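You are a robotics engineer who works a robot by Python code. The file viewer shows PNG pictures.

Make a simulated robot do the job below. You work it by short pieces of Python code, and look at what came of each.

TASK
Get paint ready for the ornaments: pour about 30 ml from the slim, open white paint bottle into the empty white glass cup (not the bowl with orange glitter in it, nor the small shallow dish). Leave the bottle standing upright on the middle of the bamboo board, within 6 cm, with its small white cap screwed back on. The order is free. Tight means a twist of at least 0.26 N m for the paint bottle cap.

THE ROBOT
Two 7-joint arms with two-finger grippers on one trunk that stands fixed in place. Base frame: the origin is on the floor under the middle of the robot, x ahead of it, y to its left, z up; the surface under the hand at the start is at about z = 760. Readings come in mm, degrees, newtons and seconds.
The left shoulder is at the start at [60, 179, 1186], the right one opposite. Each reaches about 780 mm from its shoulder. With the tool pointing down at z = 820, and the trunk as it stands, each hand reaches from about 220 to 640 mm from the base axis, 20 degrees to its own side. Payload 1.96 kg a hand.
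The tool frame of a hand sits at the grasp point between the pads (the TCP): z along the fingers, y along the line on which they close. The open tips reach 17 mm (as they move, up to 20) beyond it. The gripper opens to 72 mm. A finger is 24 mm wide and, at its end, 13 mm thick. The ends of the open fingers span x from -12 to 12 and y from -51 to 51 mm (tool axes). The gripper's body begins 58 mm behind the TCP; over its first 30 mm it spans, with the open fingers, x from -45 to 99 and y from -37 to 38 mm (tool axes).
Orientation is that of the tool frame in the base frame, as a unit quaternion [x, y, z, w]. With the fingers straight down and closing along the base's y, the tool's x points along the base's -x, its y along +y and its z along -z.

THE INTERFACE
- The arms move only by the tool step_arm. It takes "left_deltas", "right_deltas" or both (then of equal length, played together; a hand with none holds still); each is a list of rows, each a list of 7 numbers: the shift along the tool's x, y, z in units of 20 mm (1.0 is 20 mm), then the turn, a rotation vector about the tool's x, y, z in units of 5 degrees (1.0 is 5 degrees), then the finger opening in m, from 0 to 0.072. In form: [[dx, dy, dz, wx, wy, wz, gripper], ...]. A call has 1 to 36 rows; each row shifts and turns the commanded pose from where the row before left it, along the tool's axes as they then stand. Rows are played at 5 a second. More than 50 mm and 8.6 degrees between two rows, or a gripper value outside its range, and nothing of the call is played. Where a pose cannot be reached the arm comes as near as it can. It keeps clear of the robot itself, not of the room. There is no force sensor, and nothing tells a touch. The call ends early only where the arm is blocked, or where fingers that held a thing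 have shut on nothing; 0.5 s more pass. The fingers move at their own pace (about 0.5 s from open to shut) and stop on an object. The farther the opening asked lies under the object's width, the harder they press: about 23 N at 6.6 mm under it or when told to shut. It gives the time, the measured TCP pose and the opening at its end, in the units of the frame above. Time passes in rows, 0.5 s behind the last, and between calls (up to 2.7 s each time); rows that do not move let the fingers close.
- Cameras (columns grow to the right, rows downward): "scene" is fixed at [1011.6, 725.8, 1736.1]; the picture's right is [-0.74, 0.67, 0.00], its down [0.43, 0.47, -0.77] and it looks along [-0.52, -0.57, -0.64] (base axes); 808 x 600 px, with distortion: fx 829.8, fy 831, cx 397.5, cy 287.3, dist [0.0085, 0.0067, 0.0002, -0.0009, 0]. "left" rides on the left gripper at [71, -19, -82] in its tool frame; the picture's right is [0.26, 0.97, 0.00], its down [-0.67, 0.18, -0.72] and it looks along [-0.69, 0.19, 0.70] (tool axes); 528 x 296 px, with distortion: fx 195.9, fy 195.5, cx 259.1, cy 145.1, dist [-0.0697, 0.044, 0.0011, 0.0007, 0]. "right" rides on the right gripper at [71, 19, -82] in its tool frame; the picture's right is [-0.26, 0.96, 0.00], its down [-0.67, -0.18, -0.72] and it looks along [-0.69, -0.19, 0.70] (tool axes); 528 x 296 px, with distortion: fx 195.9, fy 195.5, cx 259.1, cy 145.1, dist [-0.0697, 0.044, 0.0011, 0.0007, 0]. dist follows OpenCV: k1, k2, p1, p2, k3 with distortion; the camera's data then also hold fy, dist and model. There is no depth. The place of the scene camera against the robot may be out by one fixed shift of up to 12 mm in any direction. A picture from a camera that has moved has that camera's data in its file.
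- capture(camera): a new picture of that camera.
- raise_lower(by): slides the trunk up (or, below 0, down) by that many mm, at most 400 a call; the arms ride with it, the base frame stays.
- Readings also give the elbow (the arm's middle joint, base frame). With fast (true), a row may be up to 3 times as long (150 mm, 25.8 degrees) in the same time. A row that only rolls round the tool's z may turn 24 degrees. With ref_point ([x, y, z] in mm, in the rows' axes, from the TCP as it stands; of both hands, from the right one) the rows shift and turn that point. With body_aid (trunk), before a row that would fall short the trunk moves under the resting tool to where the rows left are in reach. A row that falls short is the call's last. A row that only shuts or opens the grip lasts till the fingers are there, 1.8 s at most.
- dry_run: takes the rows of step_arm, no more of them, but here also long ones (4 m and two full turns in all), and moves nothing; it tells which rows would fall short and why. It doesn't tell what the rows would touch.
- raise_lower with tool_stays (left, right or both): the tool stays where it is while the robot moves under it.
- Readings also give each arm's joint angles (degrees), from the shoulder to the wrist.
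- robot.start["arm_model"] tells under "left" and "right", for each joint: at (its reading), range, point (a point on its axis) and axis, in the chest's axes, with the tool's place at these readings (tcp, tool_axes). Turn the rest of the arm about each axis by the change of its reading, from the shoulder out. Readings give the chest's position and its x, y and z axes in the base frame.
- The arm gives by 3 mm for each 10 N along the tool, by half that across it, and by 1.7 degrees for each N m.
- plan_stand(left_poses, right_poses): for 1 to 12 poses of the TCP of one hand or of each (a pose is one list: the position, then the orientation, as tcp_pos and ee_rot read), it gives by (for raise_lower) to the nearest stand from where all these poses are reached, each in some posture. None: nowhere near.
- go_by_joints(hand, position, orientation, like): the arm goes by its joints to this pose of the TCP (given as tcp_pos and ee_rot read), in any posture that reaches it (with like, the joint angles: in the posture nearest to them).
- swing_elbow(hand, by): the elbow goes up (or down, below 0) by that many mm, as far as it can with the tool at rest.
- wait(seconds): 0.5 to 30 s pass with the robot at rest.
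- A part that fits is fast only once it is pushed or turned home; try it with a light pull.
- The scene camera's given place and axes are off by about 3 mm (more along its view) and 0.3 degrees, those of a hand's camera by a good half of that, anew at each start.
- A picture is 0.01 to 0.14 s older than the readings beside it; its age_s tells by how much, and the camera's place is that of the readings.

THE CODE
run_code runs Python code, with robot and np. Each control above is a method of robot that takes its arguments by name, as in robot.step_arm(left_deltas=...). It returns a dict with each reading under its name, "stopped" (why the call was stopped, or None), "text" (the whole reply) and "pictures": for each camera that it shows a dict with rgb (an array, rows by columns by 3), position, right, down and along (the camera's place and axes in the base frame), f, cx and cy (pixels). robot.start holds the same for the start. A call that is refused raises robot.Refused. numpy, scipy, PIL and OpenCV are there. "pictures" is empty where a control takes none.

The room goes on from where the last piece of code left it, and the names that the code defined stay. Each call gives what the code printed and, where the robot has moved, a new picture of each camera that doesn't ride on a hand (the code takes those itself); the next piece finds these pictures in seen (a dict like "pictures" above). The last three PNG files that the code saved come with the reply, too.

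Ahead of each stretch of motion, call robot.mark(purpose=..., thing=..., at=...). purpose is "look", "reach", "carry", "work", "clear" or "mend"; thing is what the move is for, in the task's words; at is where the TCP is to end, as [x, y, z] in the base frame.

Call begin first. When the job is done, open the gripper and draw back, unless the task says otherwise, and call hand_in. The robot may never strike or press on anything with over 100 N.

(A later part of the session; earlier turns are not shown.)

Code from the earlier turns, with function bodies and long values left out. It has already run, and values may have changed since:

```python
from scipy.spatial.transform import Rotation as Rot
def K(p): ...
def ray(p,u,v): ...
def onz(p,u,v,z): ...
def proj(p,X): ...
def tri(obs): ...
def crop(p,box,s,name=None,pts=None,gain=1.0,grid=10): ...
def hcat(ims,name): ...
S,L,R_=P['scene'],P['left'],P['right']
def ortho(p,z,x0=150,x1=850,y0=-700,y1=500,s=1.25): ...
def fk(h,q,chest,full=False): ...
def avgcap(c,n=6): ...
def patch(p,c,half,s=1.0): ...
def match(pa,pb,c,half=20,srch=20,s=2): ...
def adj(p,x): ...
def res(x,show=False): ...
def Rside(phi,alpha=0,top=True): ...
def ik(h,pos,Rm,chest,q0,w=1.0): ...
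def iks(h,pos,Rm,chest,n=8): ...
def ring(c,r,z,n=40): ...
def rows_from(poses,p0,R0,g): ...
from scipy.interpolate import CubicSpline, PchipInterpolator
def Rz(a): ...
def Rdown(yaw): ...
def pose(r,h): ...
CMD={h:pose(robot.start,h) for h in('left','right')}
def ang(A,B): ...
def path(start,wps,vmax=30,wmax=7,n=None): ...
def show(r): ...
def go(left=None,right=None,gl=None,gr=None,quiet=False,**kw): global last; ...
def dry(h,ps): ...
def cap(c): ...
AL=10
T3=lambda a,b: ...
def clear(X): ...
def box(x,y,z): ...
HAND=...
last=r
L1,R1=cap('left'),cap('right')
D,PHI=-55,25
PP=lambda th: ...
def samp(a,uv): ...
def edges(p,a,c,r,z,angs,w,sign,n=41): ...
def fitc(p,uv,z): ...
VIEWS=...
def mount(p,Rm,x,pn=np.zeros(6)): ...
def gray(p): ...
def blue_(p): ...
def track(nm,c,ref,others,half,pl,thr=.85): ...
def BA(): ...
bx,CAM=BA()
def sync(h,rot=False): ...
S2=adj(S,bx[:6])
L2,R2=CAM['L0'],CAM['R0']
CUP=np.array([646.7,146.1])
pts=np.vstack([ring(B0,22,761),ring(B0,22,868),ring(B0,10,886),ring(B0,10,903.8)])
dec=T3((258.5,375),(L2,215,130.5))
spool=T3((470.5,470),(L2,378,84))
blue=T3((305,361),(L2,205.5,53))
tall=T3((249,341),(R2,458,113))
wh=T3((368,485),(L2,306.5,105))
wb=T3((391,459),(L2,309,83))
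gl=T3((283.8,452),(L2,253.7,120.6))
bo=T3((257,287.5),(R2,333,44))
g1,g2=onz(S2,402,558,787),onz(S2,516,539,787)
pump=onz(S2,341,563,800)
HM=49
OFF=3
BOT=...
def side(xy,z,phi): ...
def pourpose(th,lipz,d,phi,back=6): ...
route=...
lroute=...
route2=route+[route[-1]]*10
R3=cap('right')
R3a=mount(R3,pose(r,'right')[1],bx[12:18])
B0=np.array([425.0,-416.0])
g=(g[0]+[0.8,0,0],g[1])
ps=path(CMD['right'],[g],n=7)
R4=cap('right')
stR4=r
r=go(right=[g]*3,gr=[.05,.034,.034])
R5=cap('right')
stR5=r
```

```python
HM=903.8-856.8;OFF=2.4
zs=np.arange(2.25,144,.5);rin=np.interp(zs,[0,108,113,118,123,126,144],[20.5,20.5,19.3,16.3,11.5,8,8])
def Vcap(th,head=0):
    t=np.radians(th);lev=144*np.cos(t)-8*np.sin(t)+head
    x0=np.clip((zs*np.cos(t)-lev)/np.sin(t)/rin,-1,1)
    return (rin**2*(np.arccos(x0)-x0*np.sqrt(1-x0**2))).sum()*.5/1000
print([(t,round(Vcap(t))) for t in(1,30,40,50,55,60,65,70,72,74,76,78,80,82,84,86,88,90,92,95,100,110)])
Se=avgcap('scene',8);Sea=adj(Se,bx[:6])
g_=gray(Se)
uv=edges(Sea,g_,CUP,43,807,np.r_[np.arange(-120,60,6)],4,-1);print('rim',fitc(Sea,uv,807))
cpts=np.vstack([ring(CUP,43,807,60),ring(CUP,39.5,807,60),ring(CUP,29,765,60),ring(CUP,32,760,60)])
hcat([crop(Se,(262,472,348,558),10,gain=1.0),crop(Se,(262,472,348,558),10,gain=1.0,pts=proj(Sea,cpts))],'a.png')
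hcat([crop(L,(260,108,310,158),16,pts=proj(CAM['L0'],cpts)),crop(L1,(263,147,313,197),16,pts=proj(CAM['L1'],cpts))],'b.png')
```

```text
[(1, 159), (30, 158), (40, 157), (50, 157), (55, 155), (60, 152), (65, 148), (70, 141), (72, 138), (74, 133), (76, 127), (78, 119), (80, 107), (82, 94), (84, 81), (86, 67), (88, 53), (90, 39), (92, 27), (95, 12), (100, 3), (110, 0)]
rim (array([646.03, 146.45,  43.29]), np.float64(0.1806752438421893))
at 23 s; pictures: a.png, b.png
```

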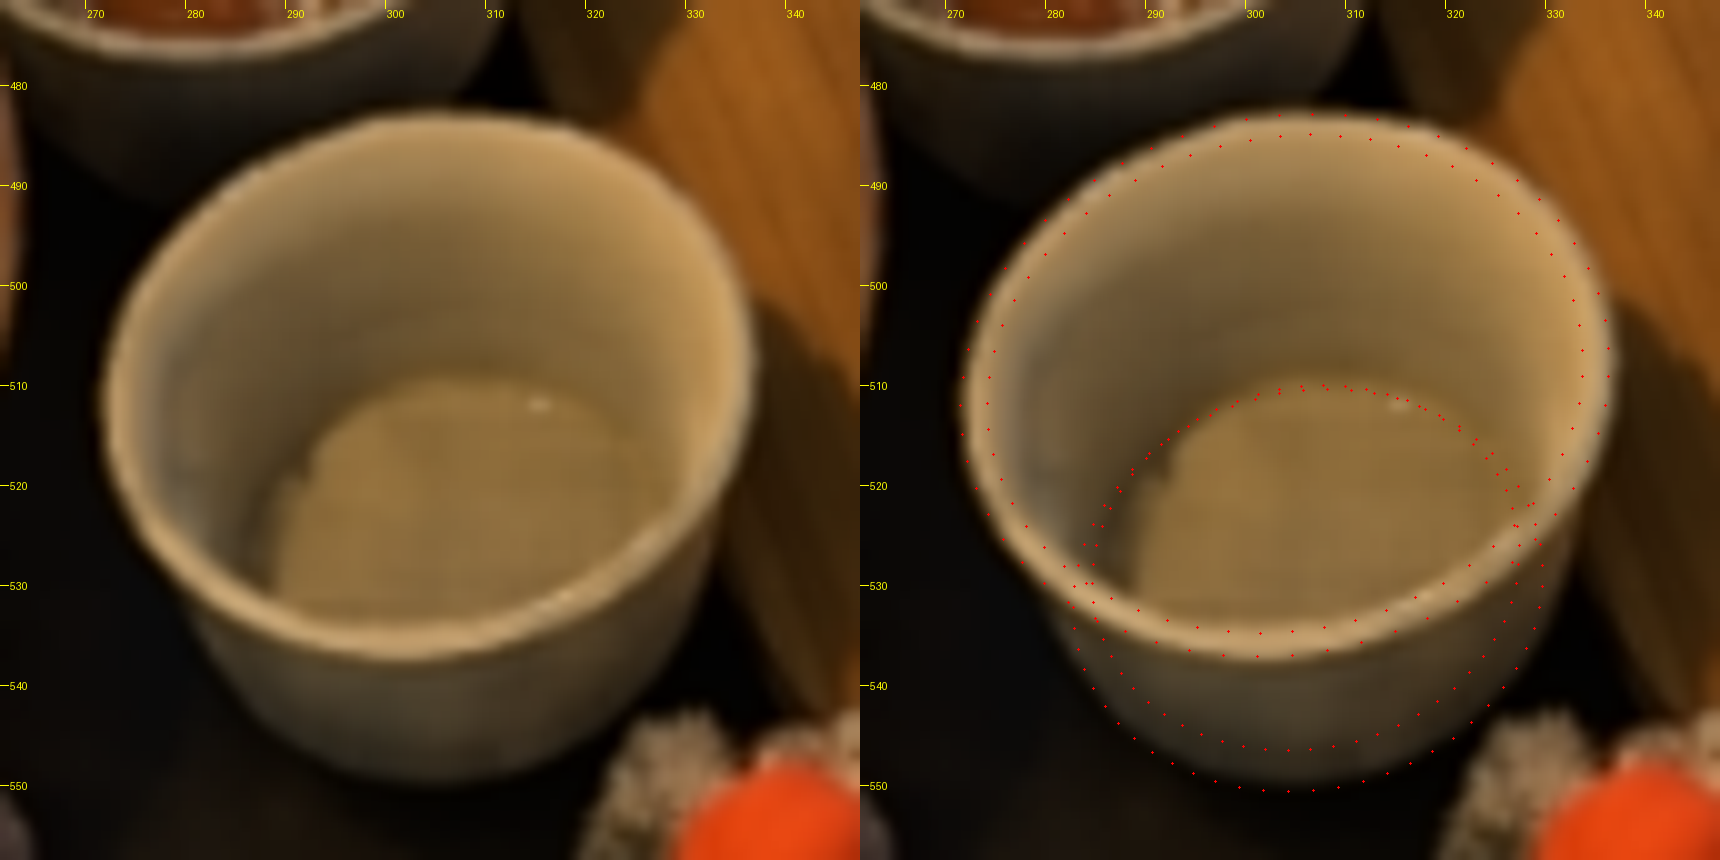

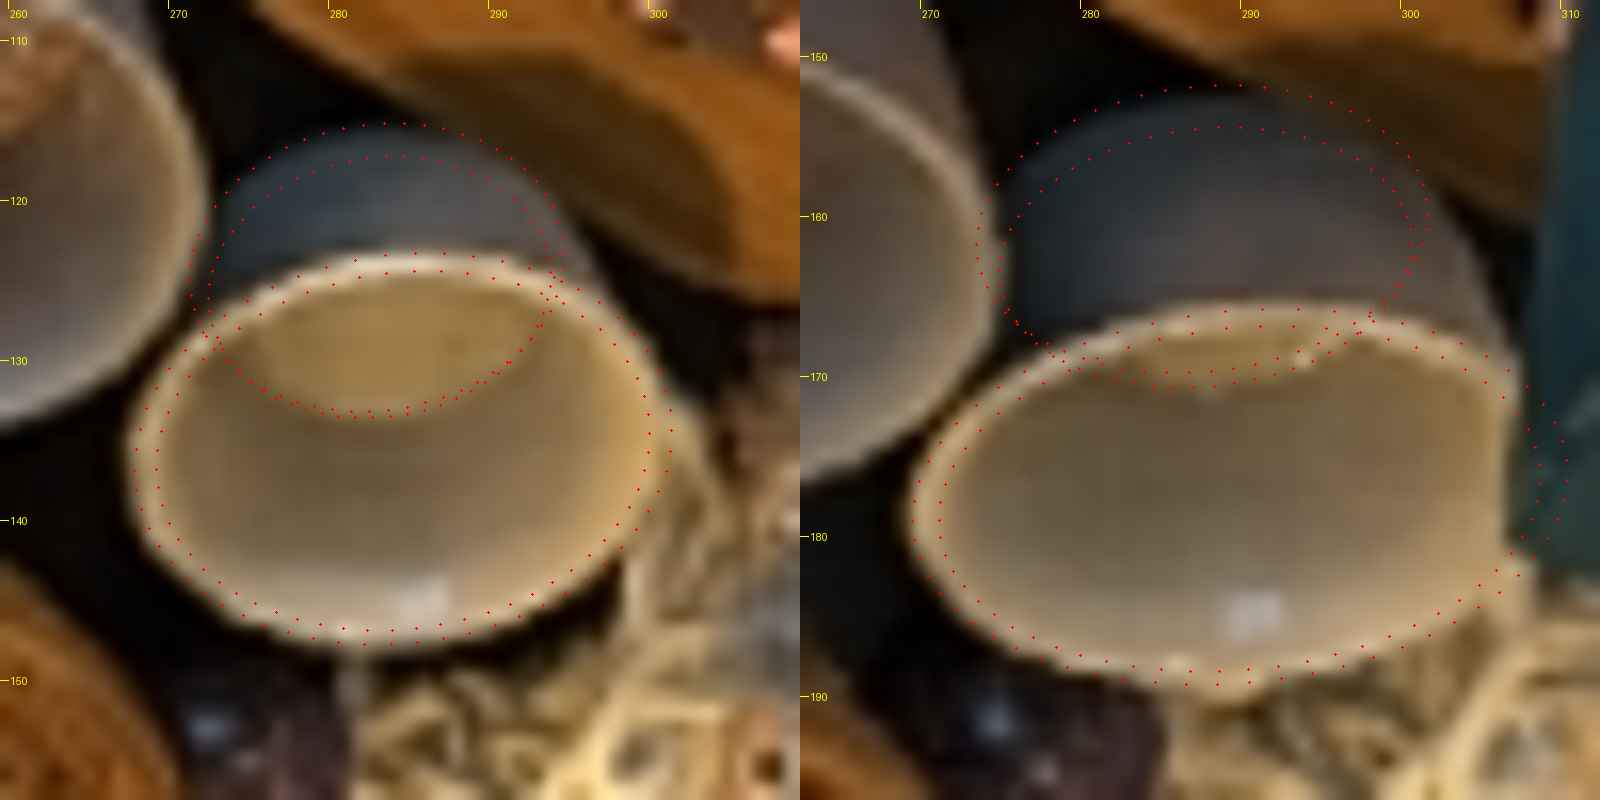

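```python
CUP=np.array([646.3,146.2])
BOT=(np.vstack([ring((0,0),22,z,16) for z in np.linspace(-97,11,12)]+[ring((0,0),18,22,16),ring((0,0),10,30,16),ring((0,0),10,HM,16)])+[OFF,0,0])@Rside(0,AL,False)
LZ=PchipInterpolator([0,30,45,55,70,85,100,120],[1000,960,934,915,883,856,840,832])
wps=[side((430,-413),905,-11),side((462,-365),975,-7),side((515,-200),1010,5),side((535,30),1008,PHI),PP(20),PP(40),PP(58)]
ps=path(CMD['right'],wps,vmax=34,wmax=5,n=36)
print([(clear(BOT@Rm.T+p),clear(HAND@Rm.T+p)) for p,Rm in ps]);txt=dry('right',ps);print(txt)
rw=np.array(rows_from(ps,*CMD['right'],.034));print(np.linalg.norm(rw[:,:3],axis=1).max()*20,np.linalg.norm(rw[:,3:6],axis=1).max()*5)
mc=min(min(clear(BOT@Rm.T+p)[1],clear(HAND@Rm.T+p)[1]) for p,Rm in ps[3:])
if 'every' in txt and mc>=12:
    robot.mark(purpose='carry',thing='slim white paint bottle',at=list(map(float,ps[-1][0])))
    r=go(right=ps)
    R6=cap('right');crop(R6,(0,0,528,296),3,'a.png',grid=50,gain=1.3)
    S6=avgcap('scene',4);crop(S6,(230,380,470,580),5,'b.png',grid=20,gain=1.2)
```

```text
[(('table', 1), ('table', 13)), (('table', 9), ('table', 21)), (('table', 21), ('table', 33)), (('table', 37), ('box', 47)), (('box', 47), ('box', 48)), (('box', 48), ('box', 54)), (('box', 60), ('box', 70)), (('box', 72), ('box', 84)), (('box', 83), ('box', 95)), (('box', 92), ('box', 104)), (('box', 98), ('box', 110)), (('tall', 75), ('box', 114)), (('tall', 46), ('tall', 110)), (('tall', 27), ('tall', 102)), (('tall', 27), ('tall', 95)), (('tall', 26), ('tall', 88)), (('tall', 26), ('tall', 88)), (('declid', 20), ('tall', 94)), (('declid', 26), ('declid', 96)), (('declid', 42), ('declid', 94)), (('dec', 62), ('declid', 92)), (('glit', 66), ('declid', 91)), (('cup', 53), ('wb', 82)), (('cup', 36), ('wh', 66)), (('cup', 26),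 ('wh', 59)), (('cup', 26), ('wh', 57)), (('pump', 25), ('spool', 55)), (('pump', 28), ('spool', 54)), (('pump', 32), ('spool', 52)), (('roll', 27), ('spool', 49)), (('roll', 23), ('spool', 46)), (('roll', 20), ('spool', 44)), (('roll', 18), ('spool', 42)), (('roll', 17), ('spool', 41)), (('roll', 16), ('cup', 40)), (('roll', 16), ('cup', 40))]
every row is in reach
43.9277841780558 5.055520435036691
t 30.5 stopped None chest [2.4, 1.0, 1057.1]
  left [350.3 293.3 954.6] err [ 0.3  3.3 -0.4] roterr [-0.33  0.16  0.05] open 26.0 q [-19.2, 5.1, -41.6, 127.4, 4.7, 49.0, 139.6]
  right [614.2 185.6 892.9] err [-1.   -0.9   1.06] roterr [-0.39 -0.14 -0.02] open 41.1 q [10.4, 93.1, 73.0, 79.1, -2.3, -30.0, -20.3]
at 31 s; pictures: scene, a.png, b.png
```

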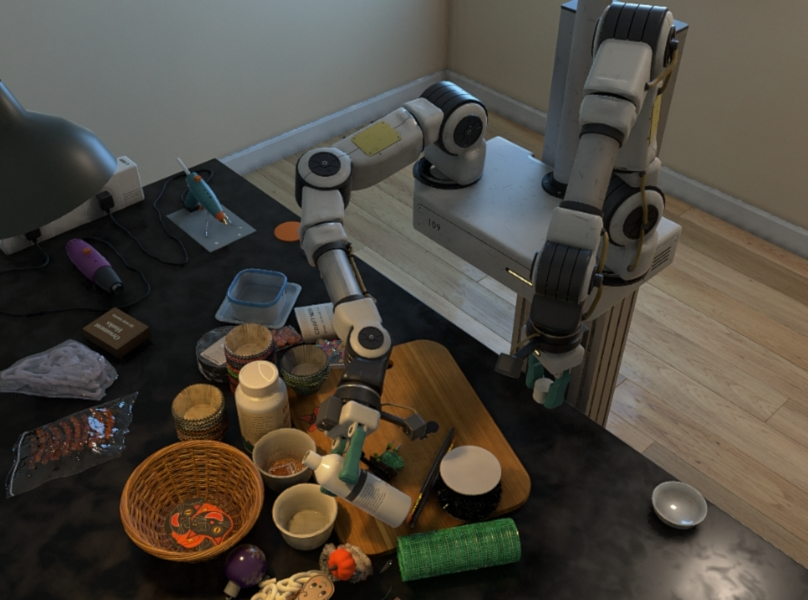

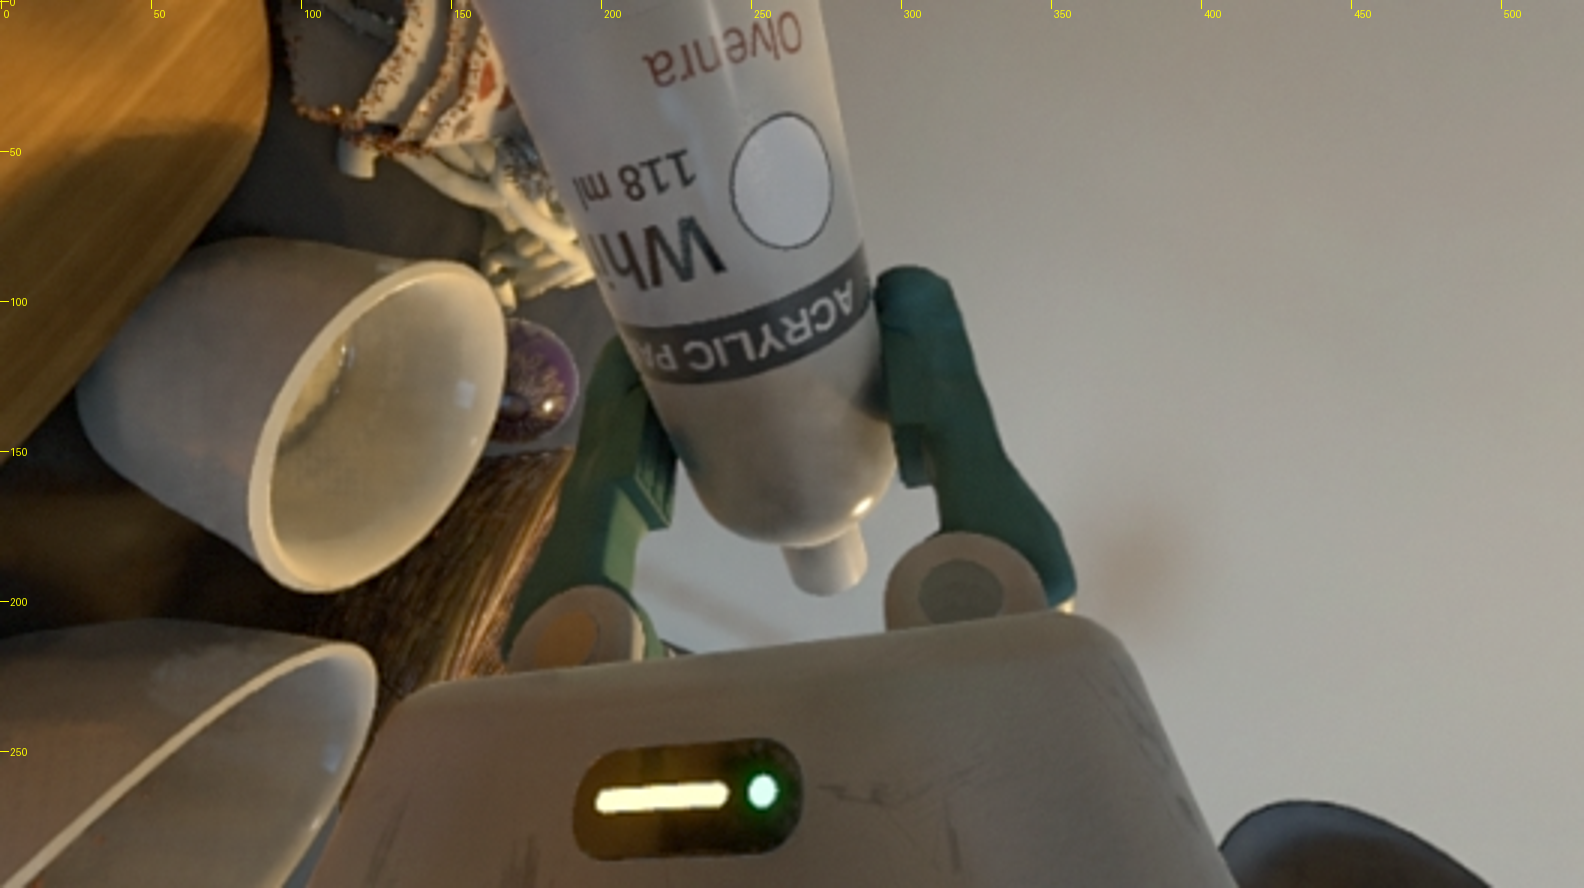

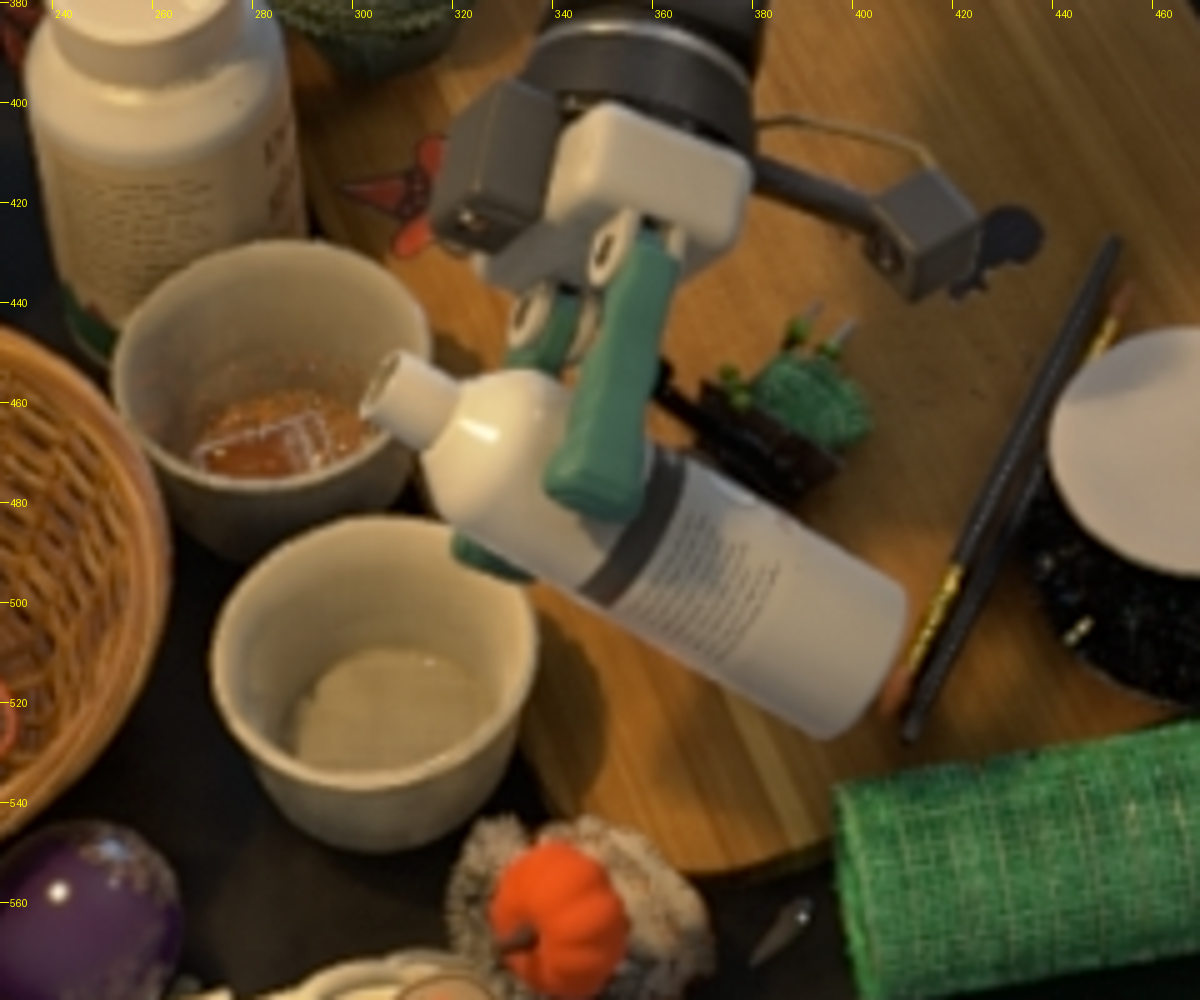

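```python
def Rc(n=1):
    p=avgcap('right',n) if n>1 else cap('right');return mount(p,pose(last,'right')[1],bx[12:18])
def Lc(n=1):
    p=avgcap('left',n) if n>1 else cap('left');return mount(p,pose(last,'left')[1],bx[6:12])
def Sc(n=1): return adj(avgcap('scene',n),bx[:6])
R6=Rc(4);stR6=last
uv=edges(R6,gray(R6),CUP,43,807,np.r_[np.arange(-110,60,6),np.arange(150,250,8)],4,-1)
for z in(803,805,807,809): print(z,fitc(R6,uv,z))
prof=[(760,25),(763,29),(768,32),(775,34.5),(785,37.3),(800,41.5),(806,43.3)]
cp=np.vstack([ring(CUP,r_,z,90) for z,r_ in prof])
crop(R6,(15,65,185,210),8,'a.png',gain=1.6,pts=proj(R6,cp))
crop(R6,(15,65,185,210),8,'b.png',gain=1.0,pts=proj(R6,np.vstack([ring(CUP,28,766,60),ring(CUP,32,776,60)])))
print(dry('right',[PP(t) for t in range(60,106,3)]))
```

```text
803 (array([653.21, 146.04,  45.91]), np.float64(1.9532807272252313))
805 (array([649.94, 147.04,  44.89]), np.float64(1.9095728688469997))
807 (array([646.67, 148.03,  43.87]), np.float64(1.865860211915296))
809 (array([643.4 , 149.02,  42.85]), np.float64(1.8221430587108551))
every row is in reach
at 31 s; pictures: scene, a.png, b.png
```

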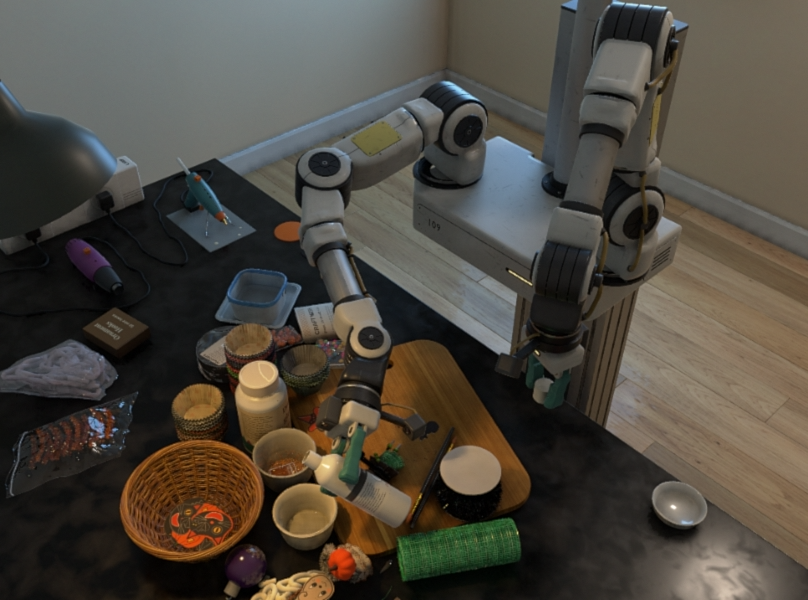

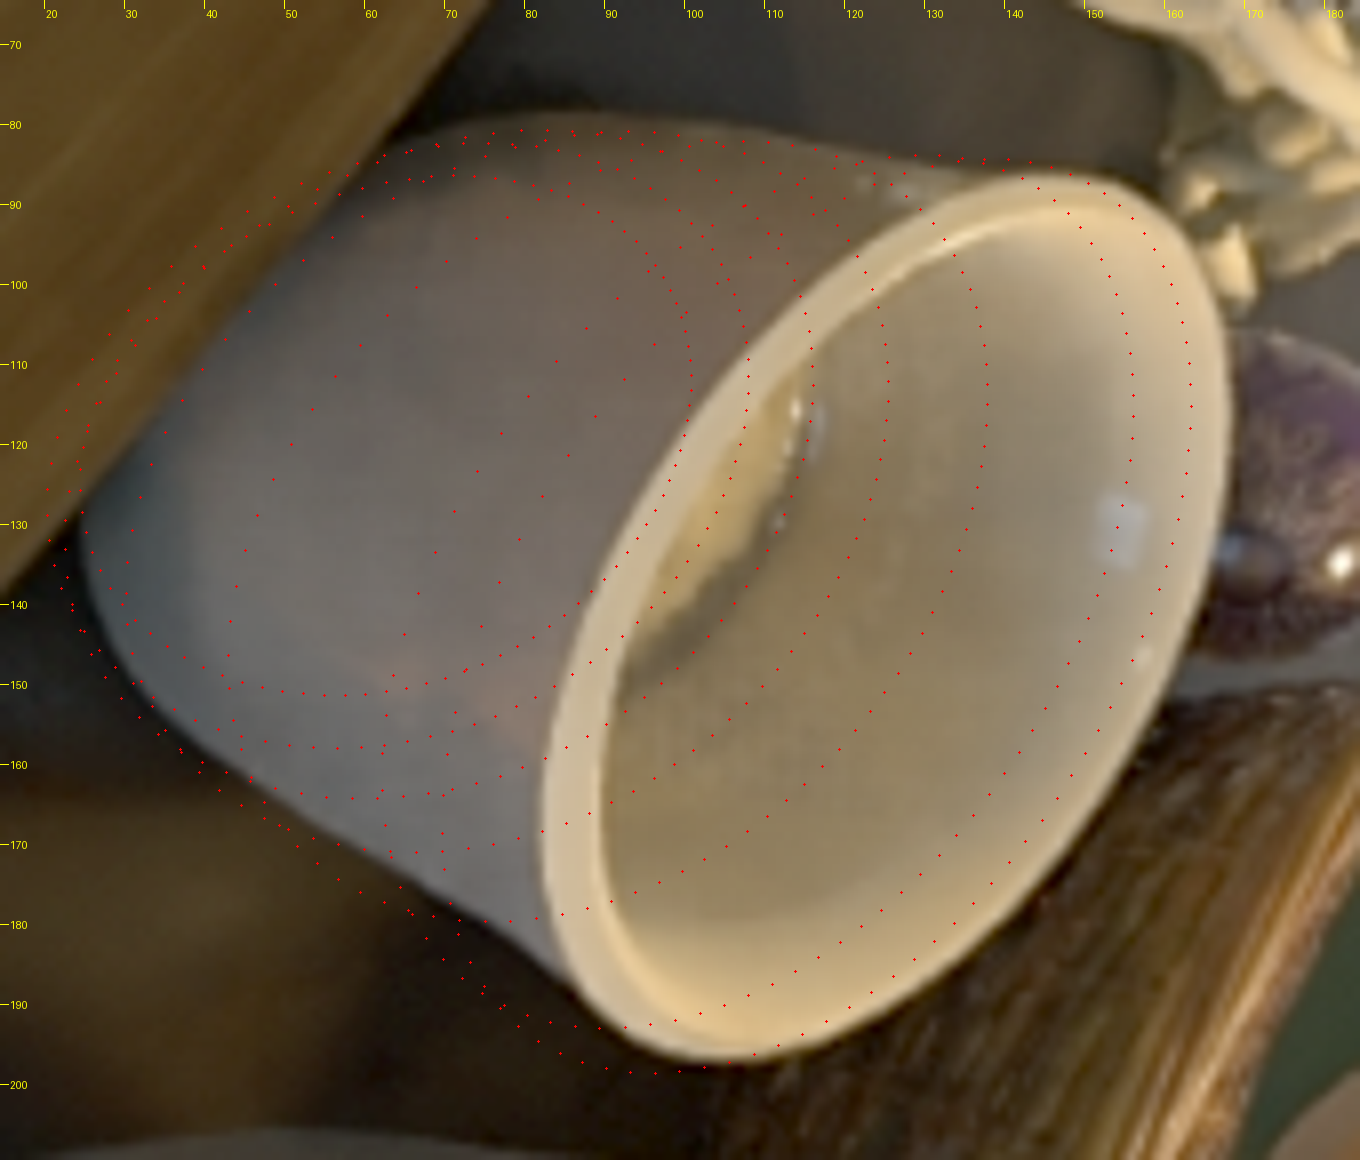

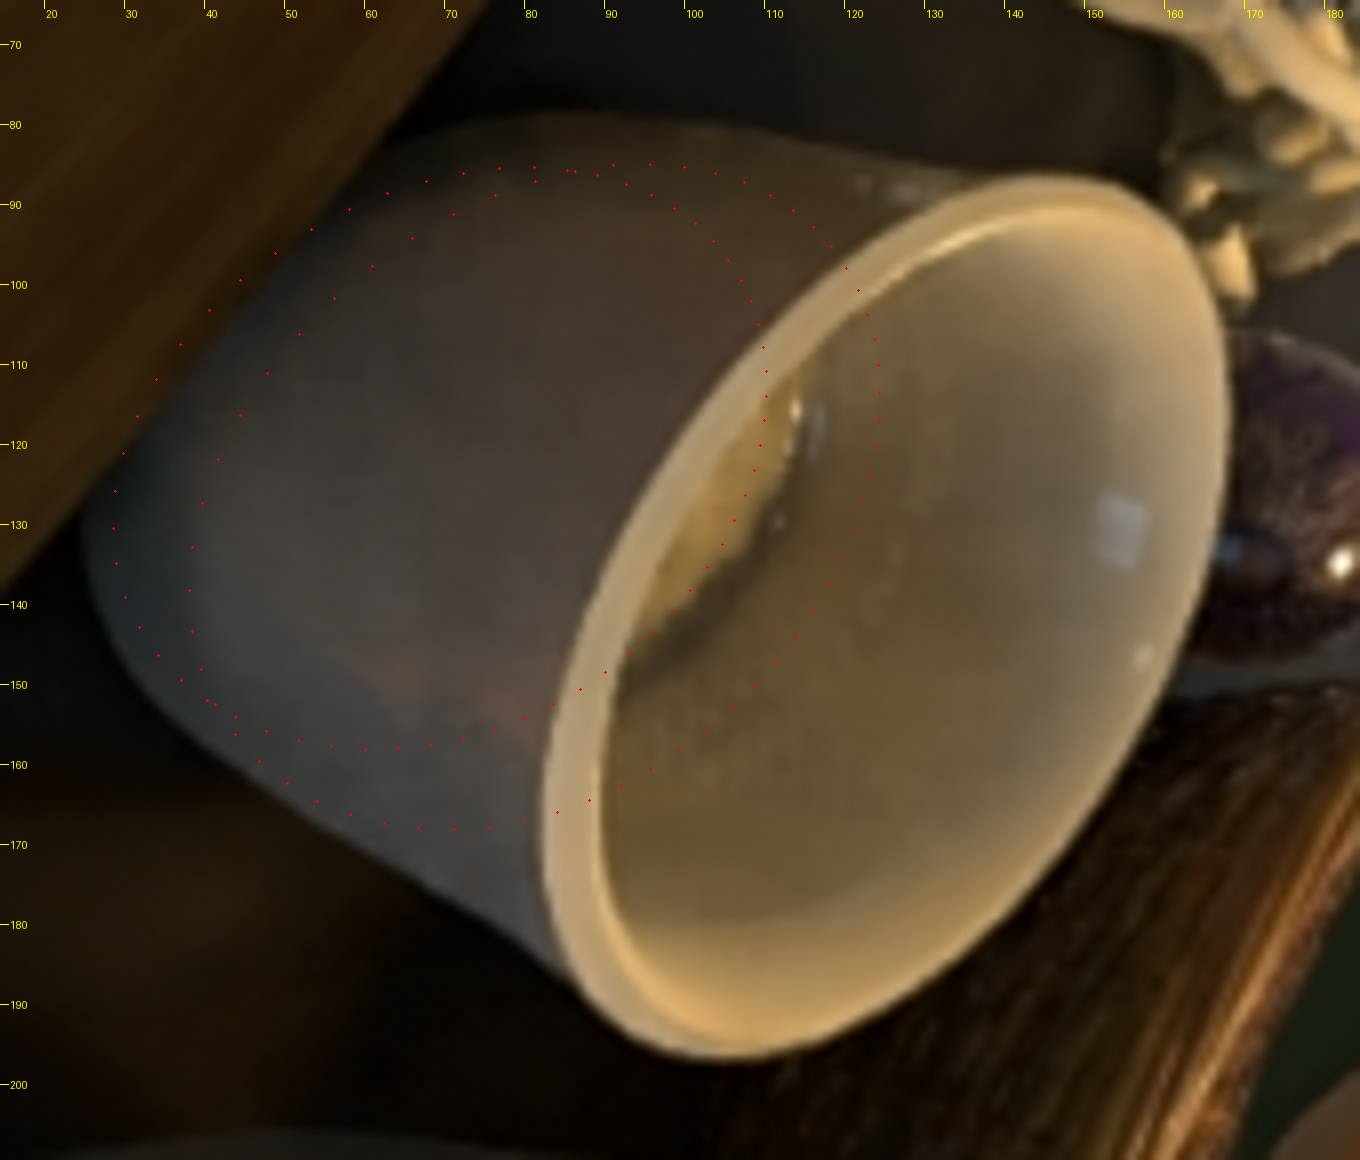

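```python
TH=58;LOG=[]
def tilt(th,n,hold=0):
    global TH
    u=np.linspace(0,1,n+1)[1:]
    r=go(right=[PP(TH+(th-TH)*x) for x in u]+[PP(th)]*hold,quiet=True);TH=th
    p,Rm=pose(r,'right');b=Rm@Rside(0,AL,False).T@[0,0,1]
    print('t',r['t'],'tilt',np.degrees(np.arccos(b[2])).round(2),'err',p-CMD['right'][0],r['right_opening'],r['right_elbow'],r['right_joint angles'])
def look(n=3):
    s,rr=Sc(n),Rc(n);LOG.append((last['t'],TH,s,rr))
    hcat([crop(s,(262,445,362,558),7),crop(rr,(40,70,310,230),4,grid=20,gain=1.2)],'a.png');return s,rr
robot.mark(purpose='work',thing='pour paint from the bottle into the white glass cup',at=list(map(float,PP(85)[0])))
tilt(73,8);s,rr=look()
```

```text
t 32.8 tilt 72.88 err [-0.86 -1.13  0.95] 41.1 [324.0, -203.0, 990.6] [12.3, 102.8, 79.6, 76.9, -8.5, -24.6, -11.8]
at 36 s; pictures: scene, a.png
```

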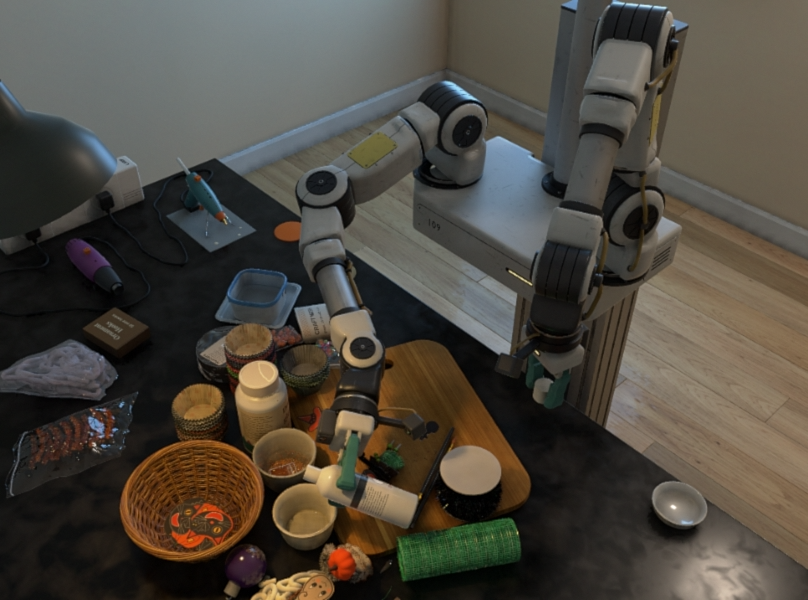

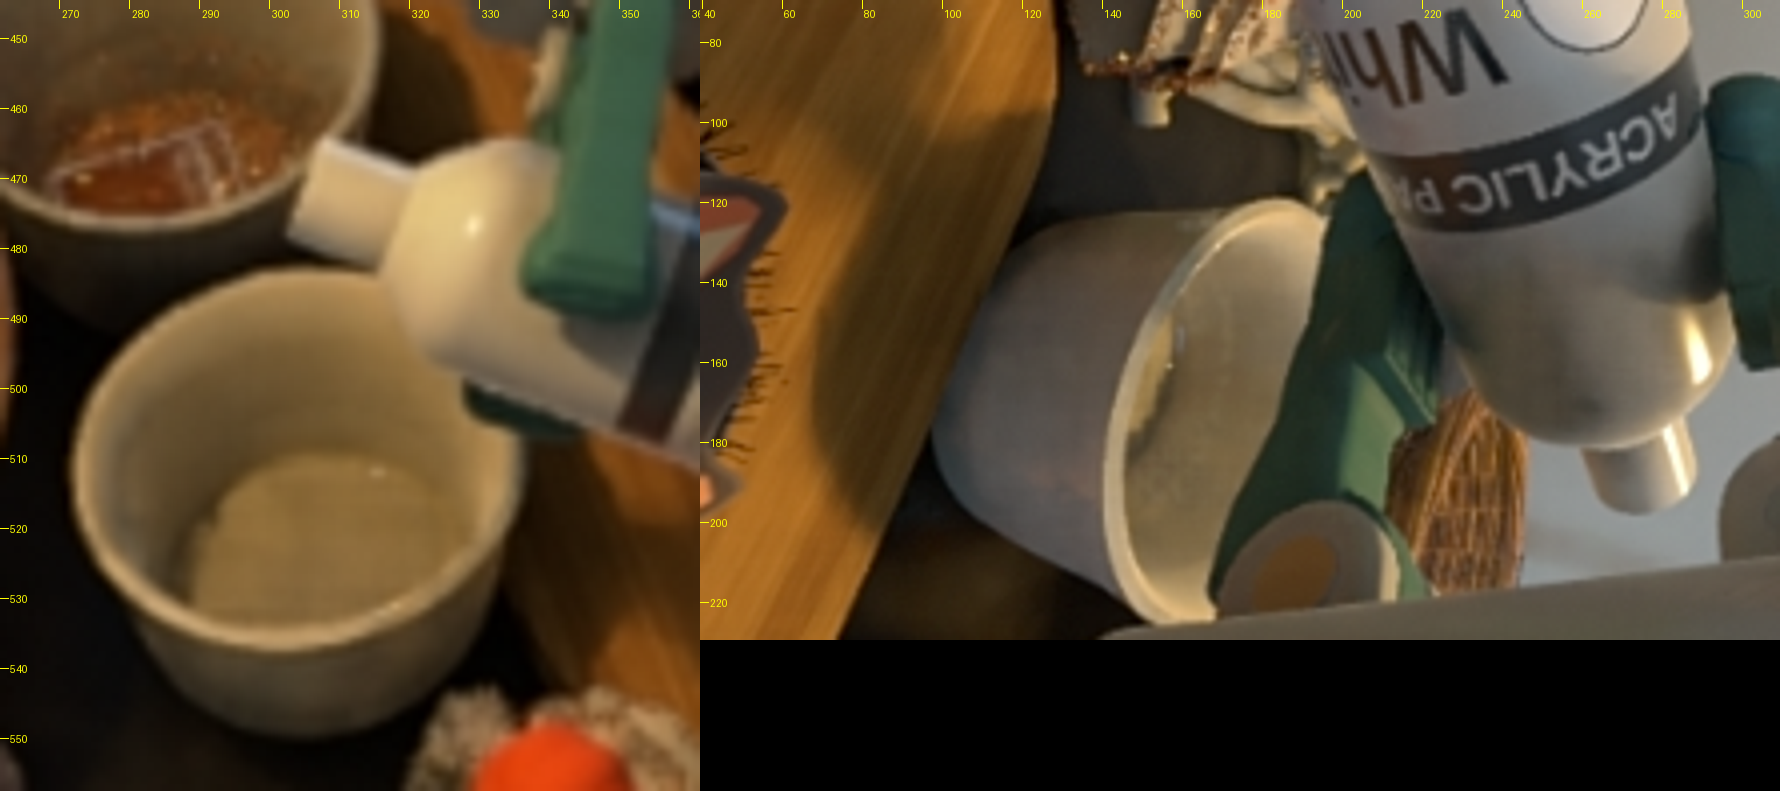

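```python
tilt(78,4);s,rr=look(1)
```

```text
t 40.7 tilt 77.64 err [-0.23  1.48  1.74] 41.1 [316.1, -200.6, 976.5] [12.4, 106.0, 82.1, 75.6, -10.6, -22.4, -9.3]
at 41 s; pictures: scene, a.png
```

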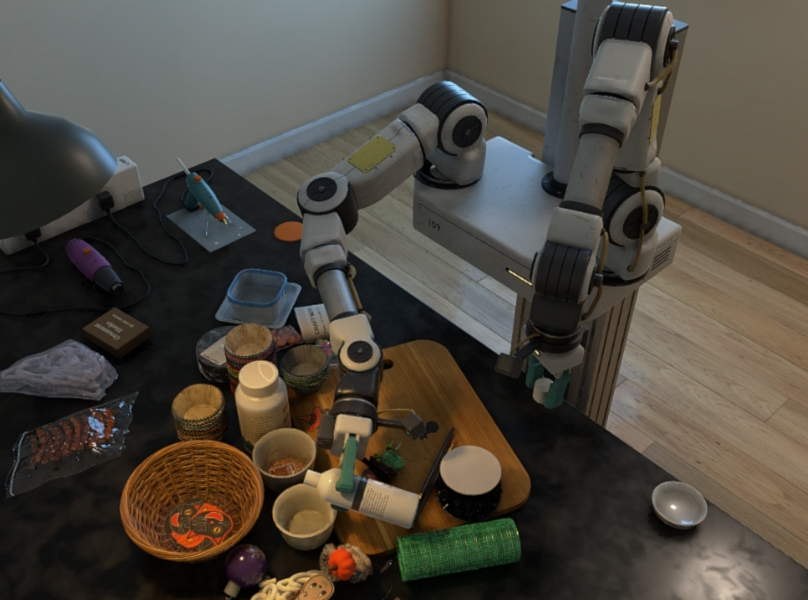

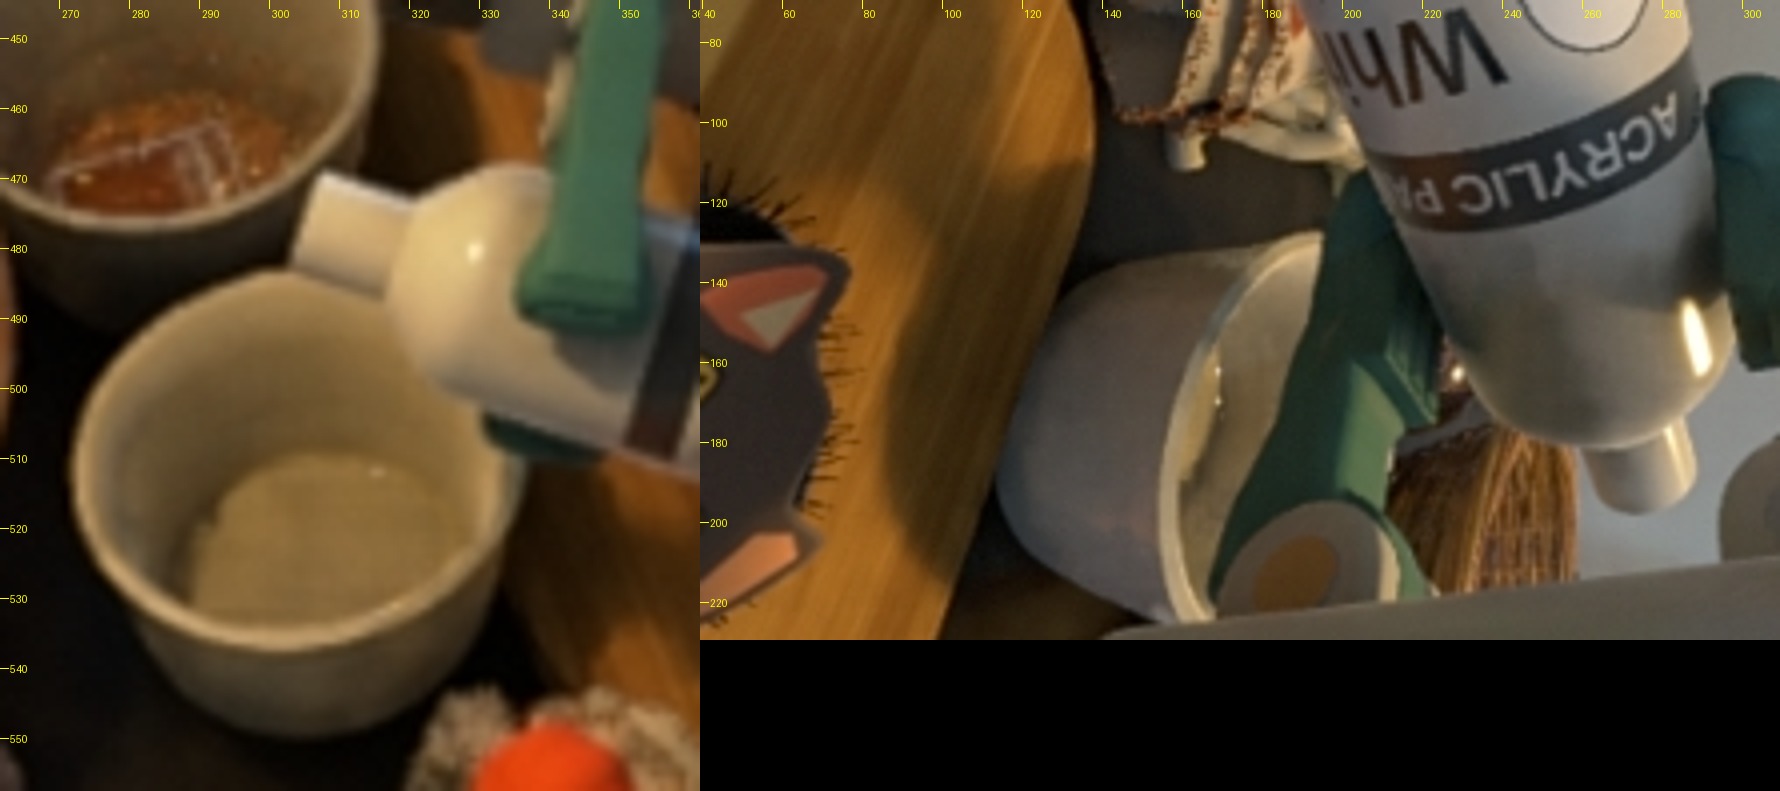

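```python
tilt(81,3);s,rr=look(1)
```

```text
t 41.8 tilt 80.82 err [-0.15  1.71  2.06] 41.1 [316.6, -199.5, 971.3] [12.7, 107.7, 83.6, 75.2, -11.2, -21.1, -7.9]
at 43 s; pictures: scene, a.png
```

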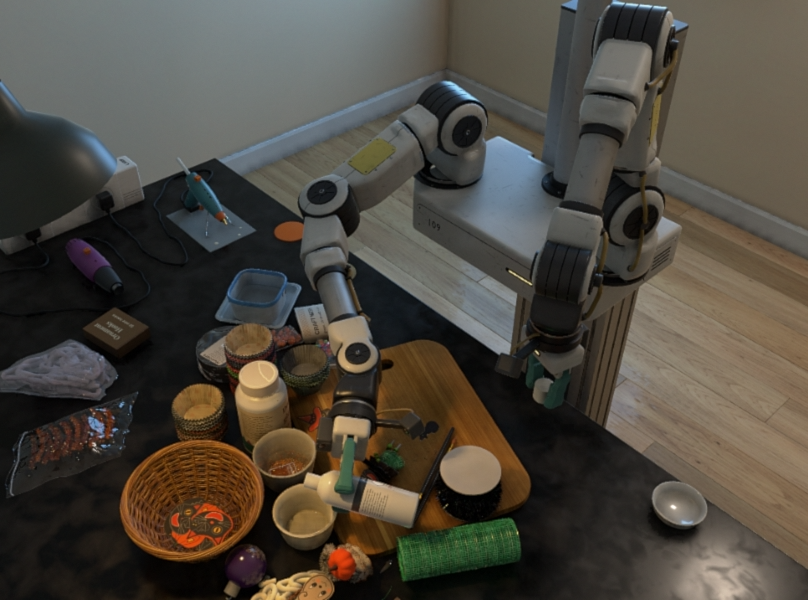

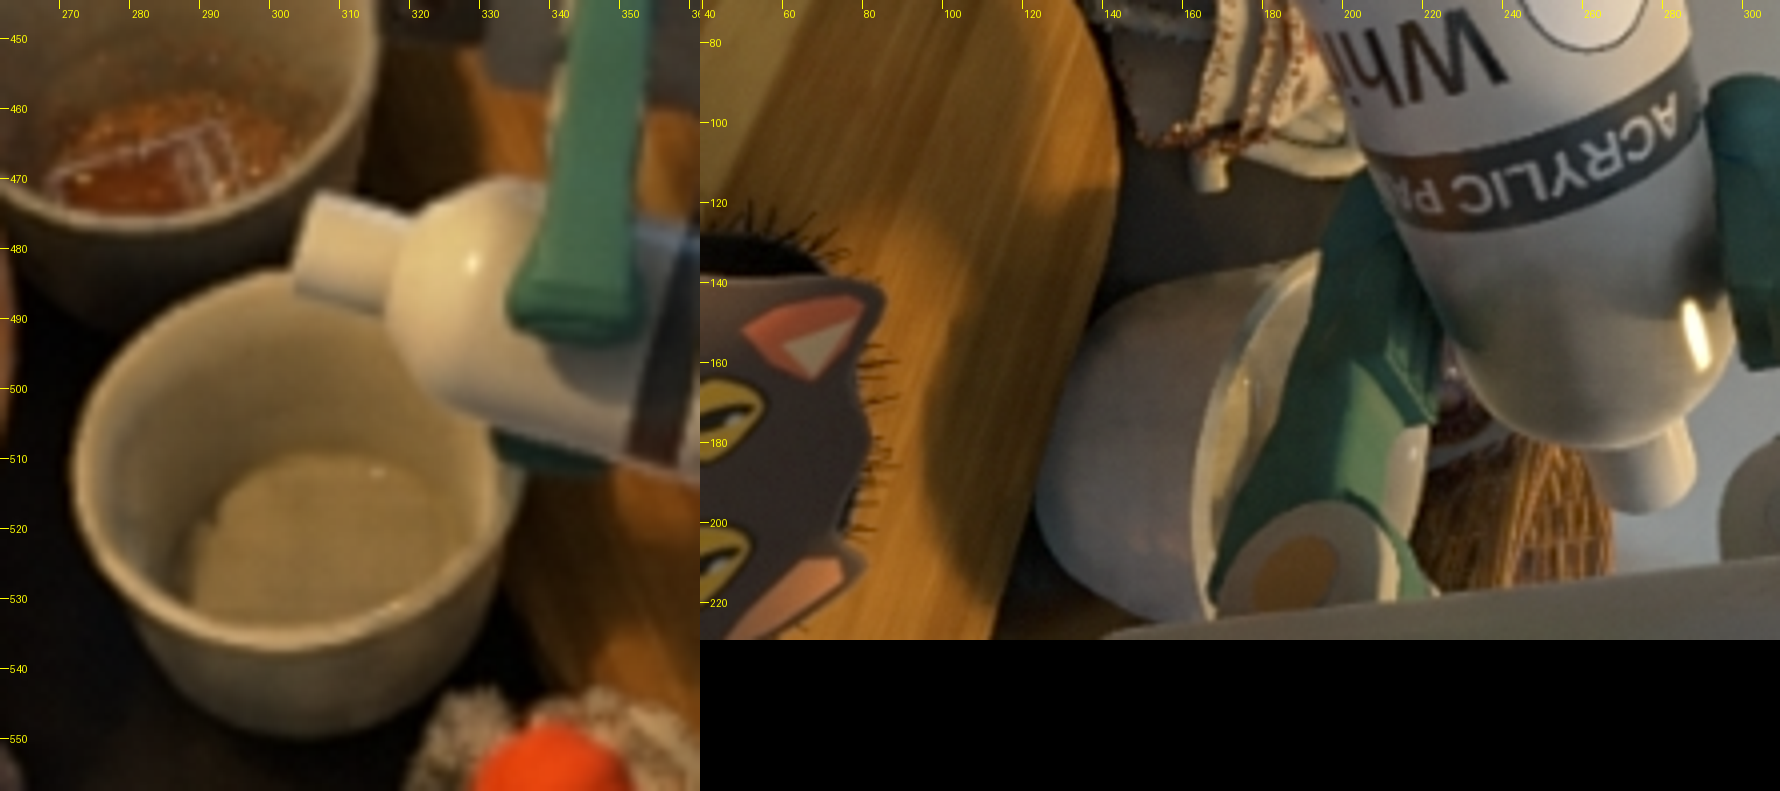

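```python
tilt(83.5,3,1);s,rr=look(1)
```

```text
t 47.3 tilt 83.39 err [-0.23  0.41 -0.36] 41.1 [313.0, -202.2, 960.1] [12.9, 109.8, 85.2, 74.6, -12.8, -19.9, -6.6]
at 49 s; pictures: scene, a.png
```

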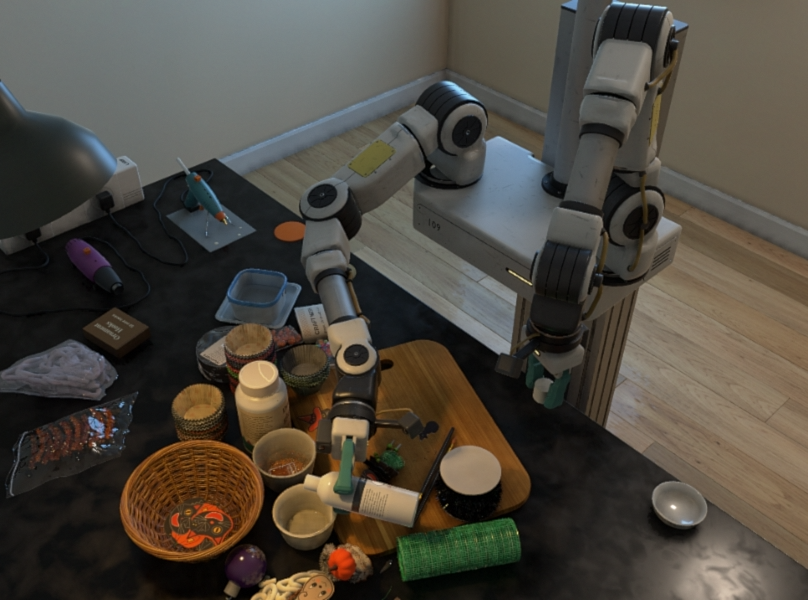

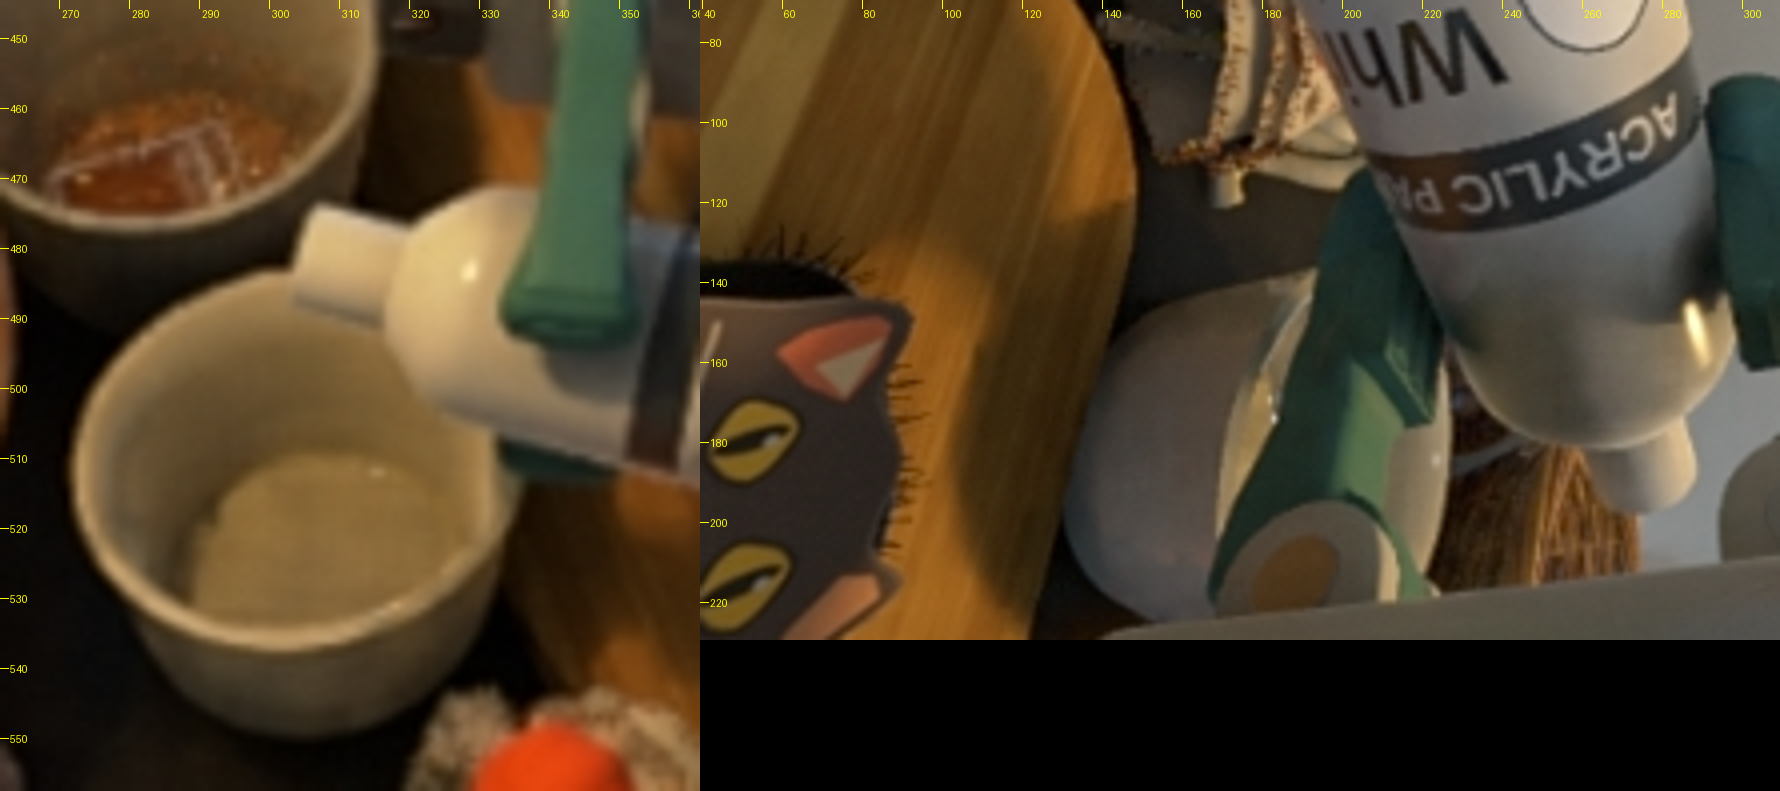

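```python
tilt(86,3,1);s,rr=look(1)
```

```text
t 53.0 tilt 85.93 err [-0.35  0.7   0.52] 41.1 [311.7, -203.0, 961.1] [13.1, 110.8, 86.1, 74.4, -12.7, -19.0, -5.6]
at 54 s; pictures: scene, a.png
```

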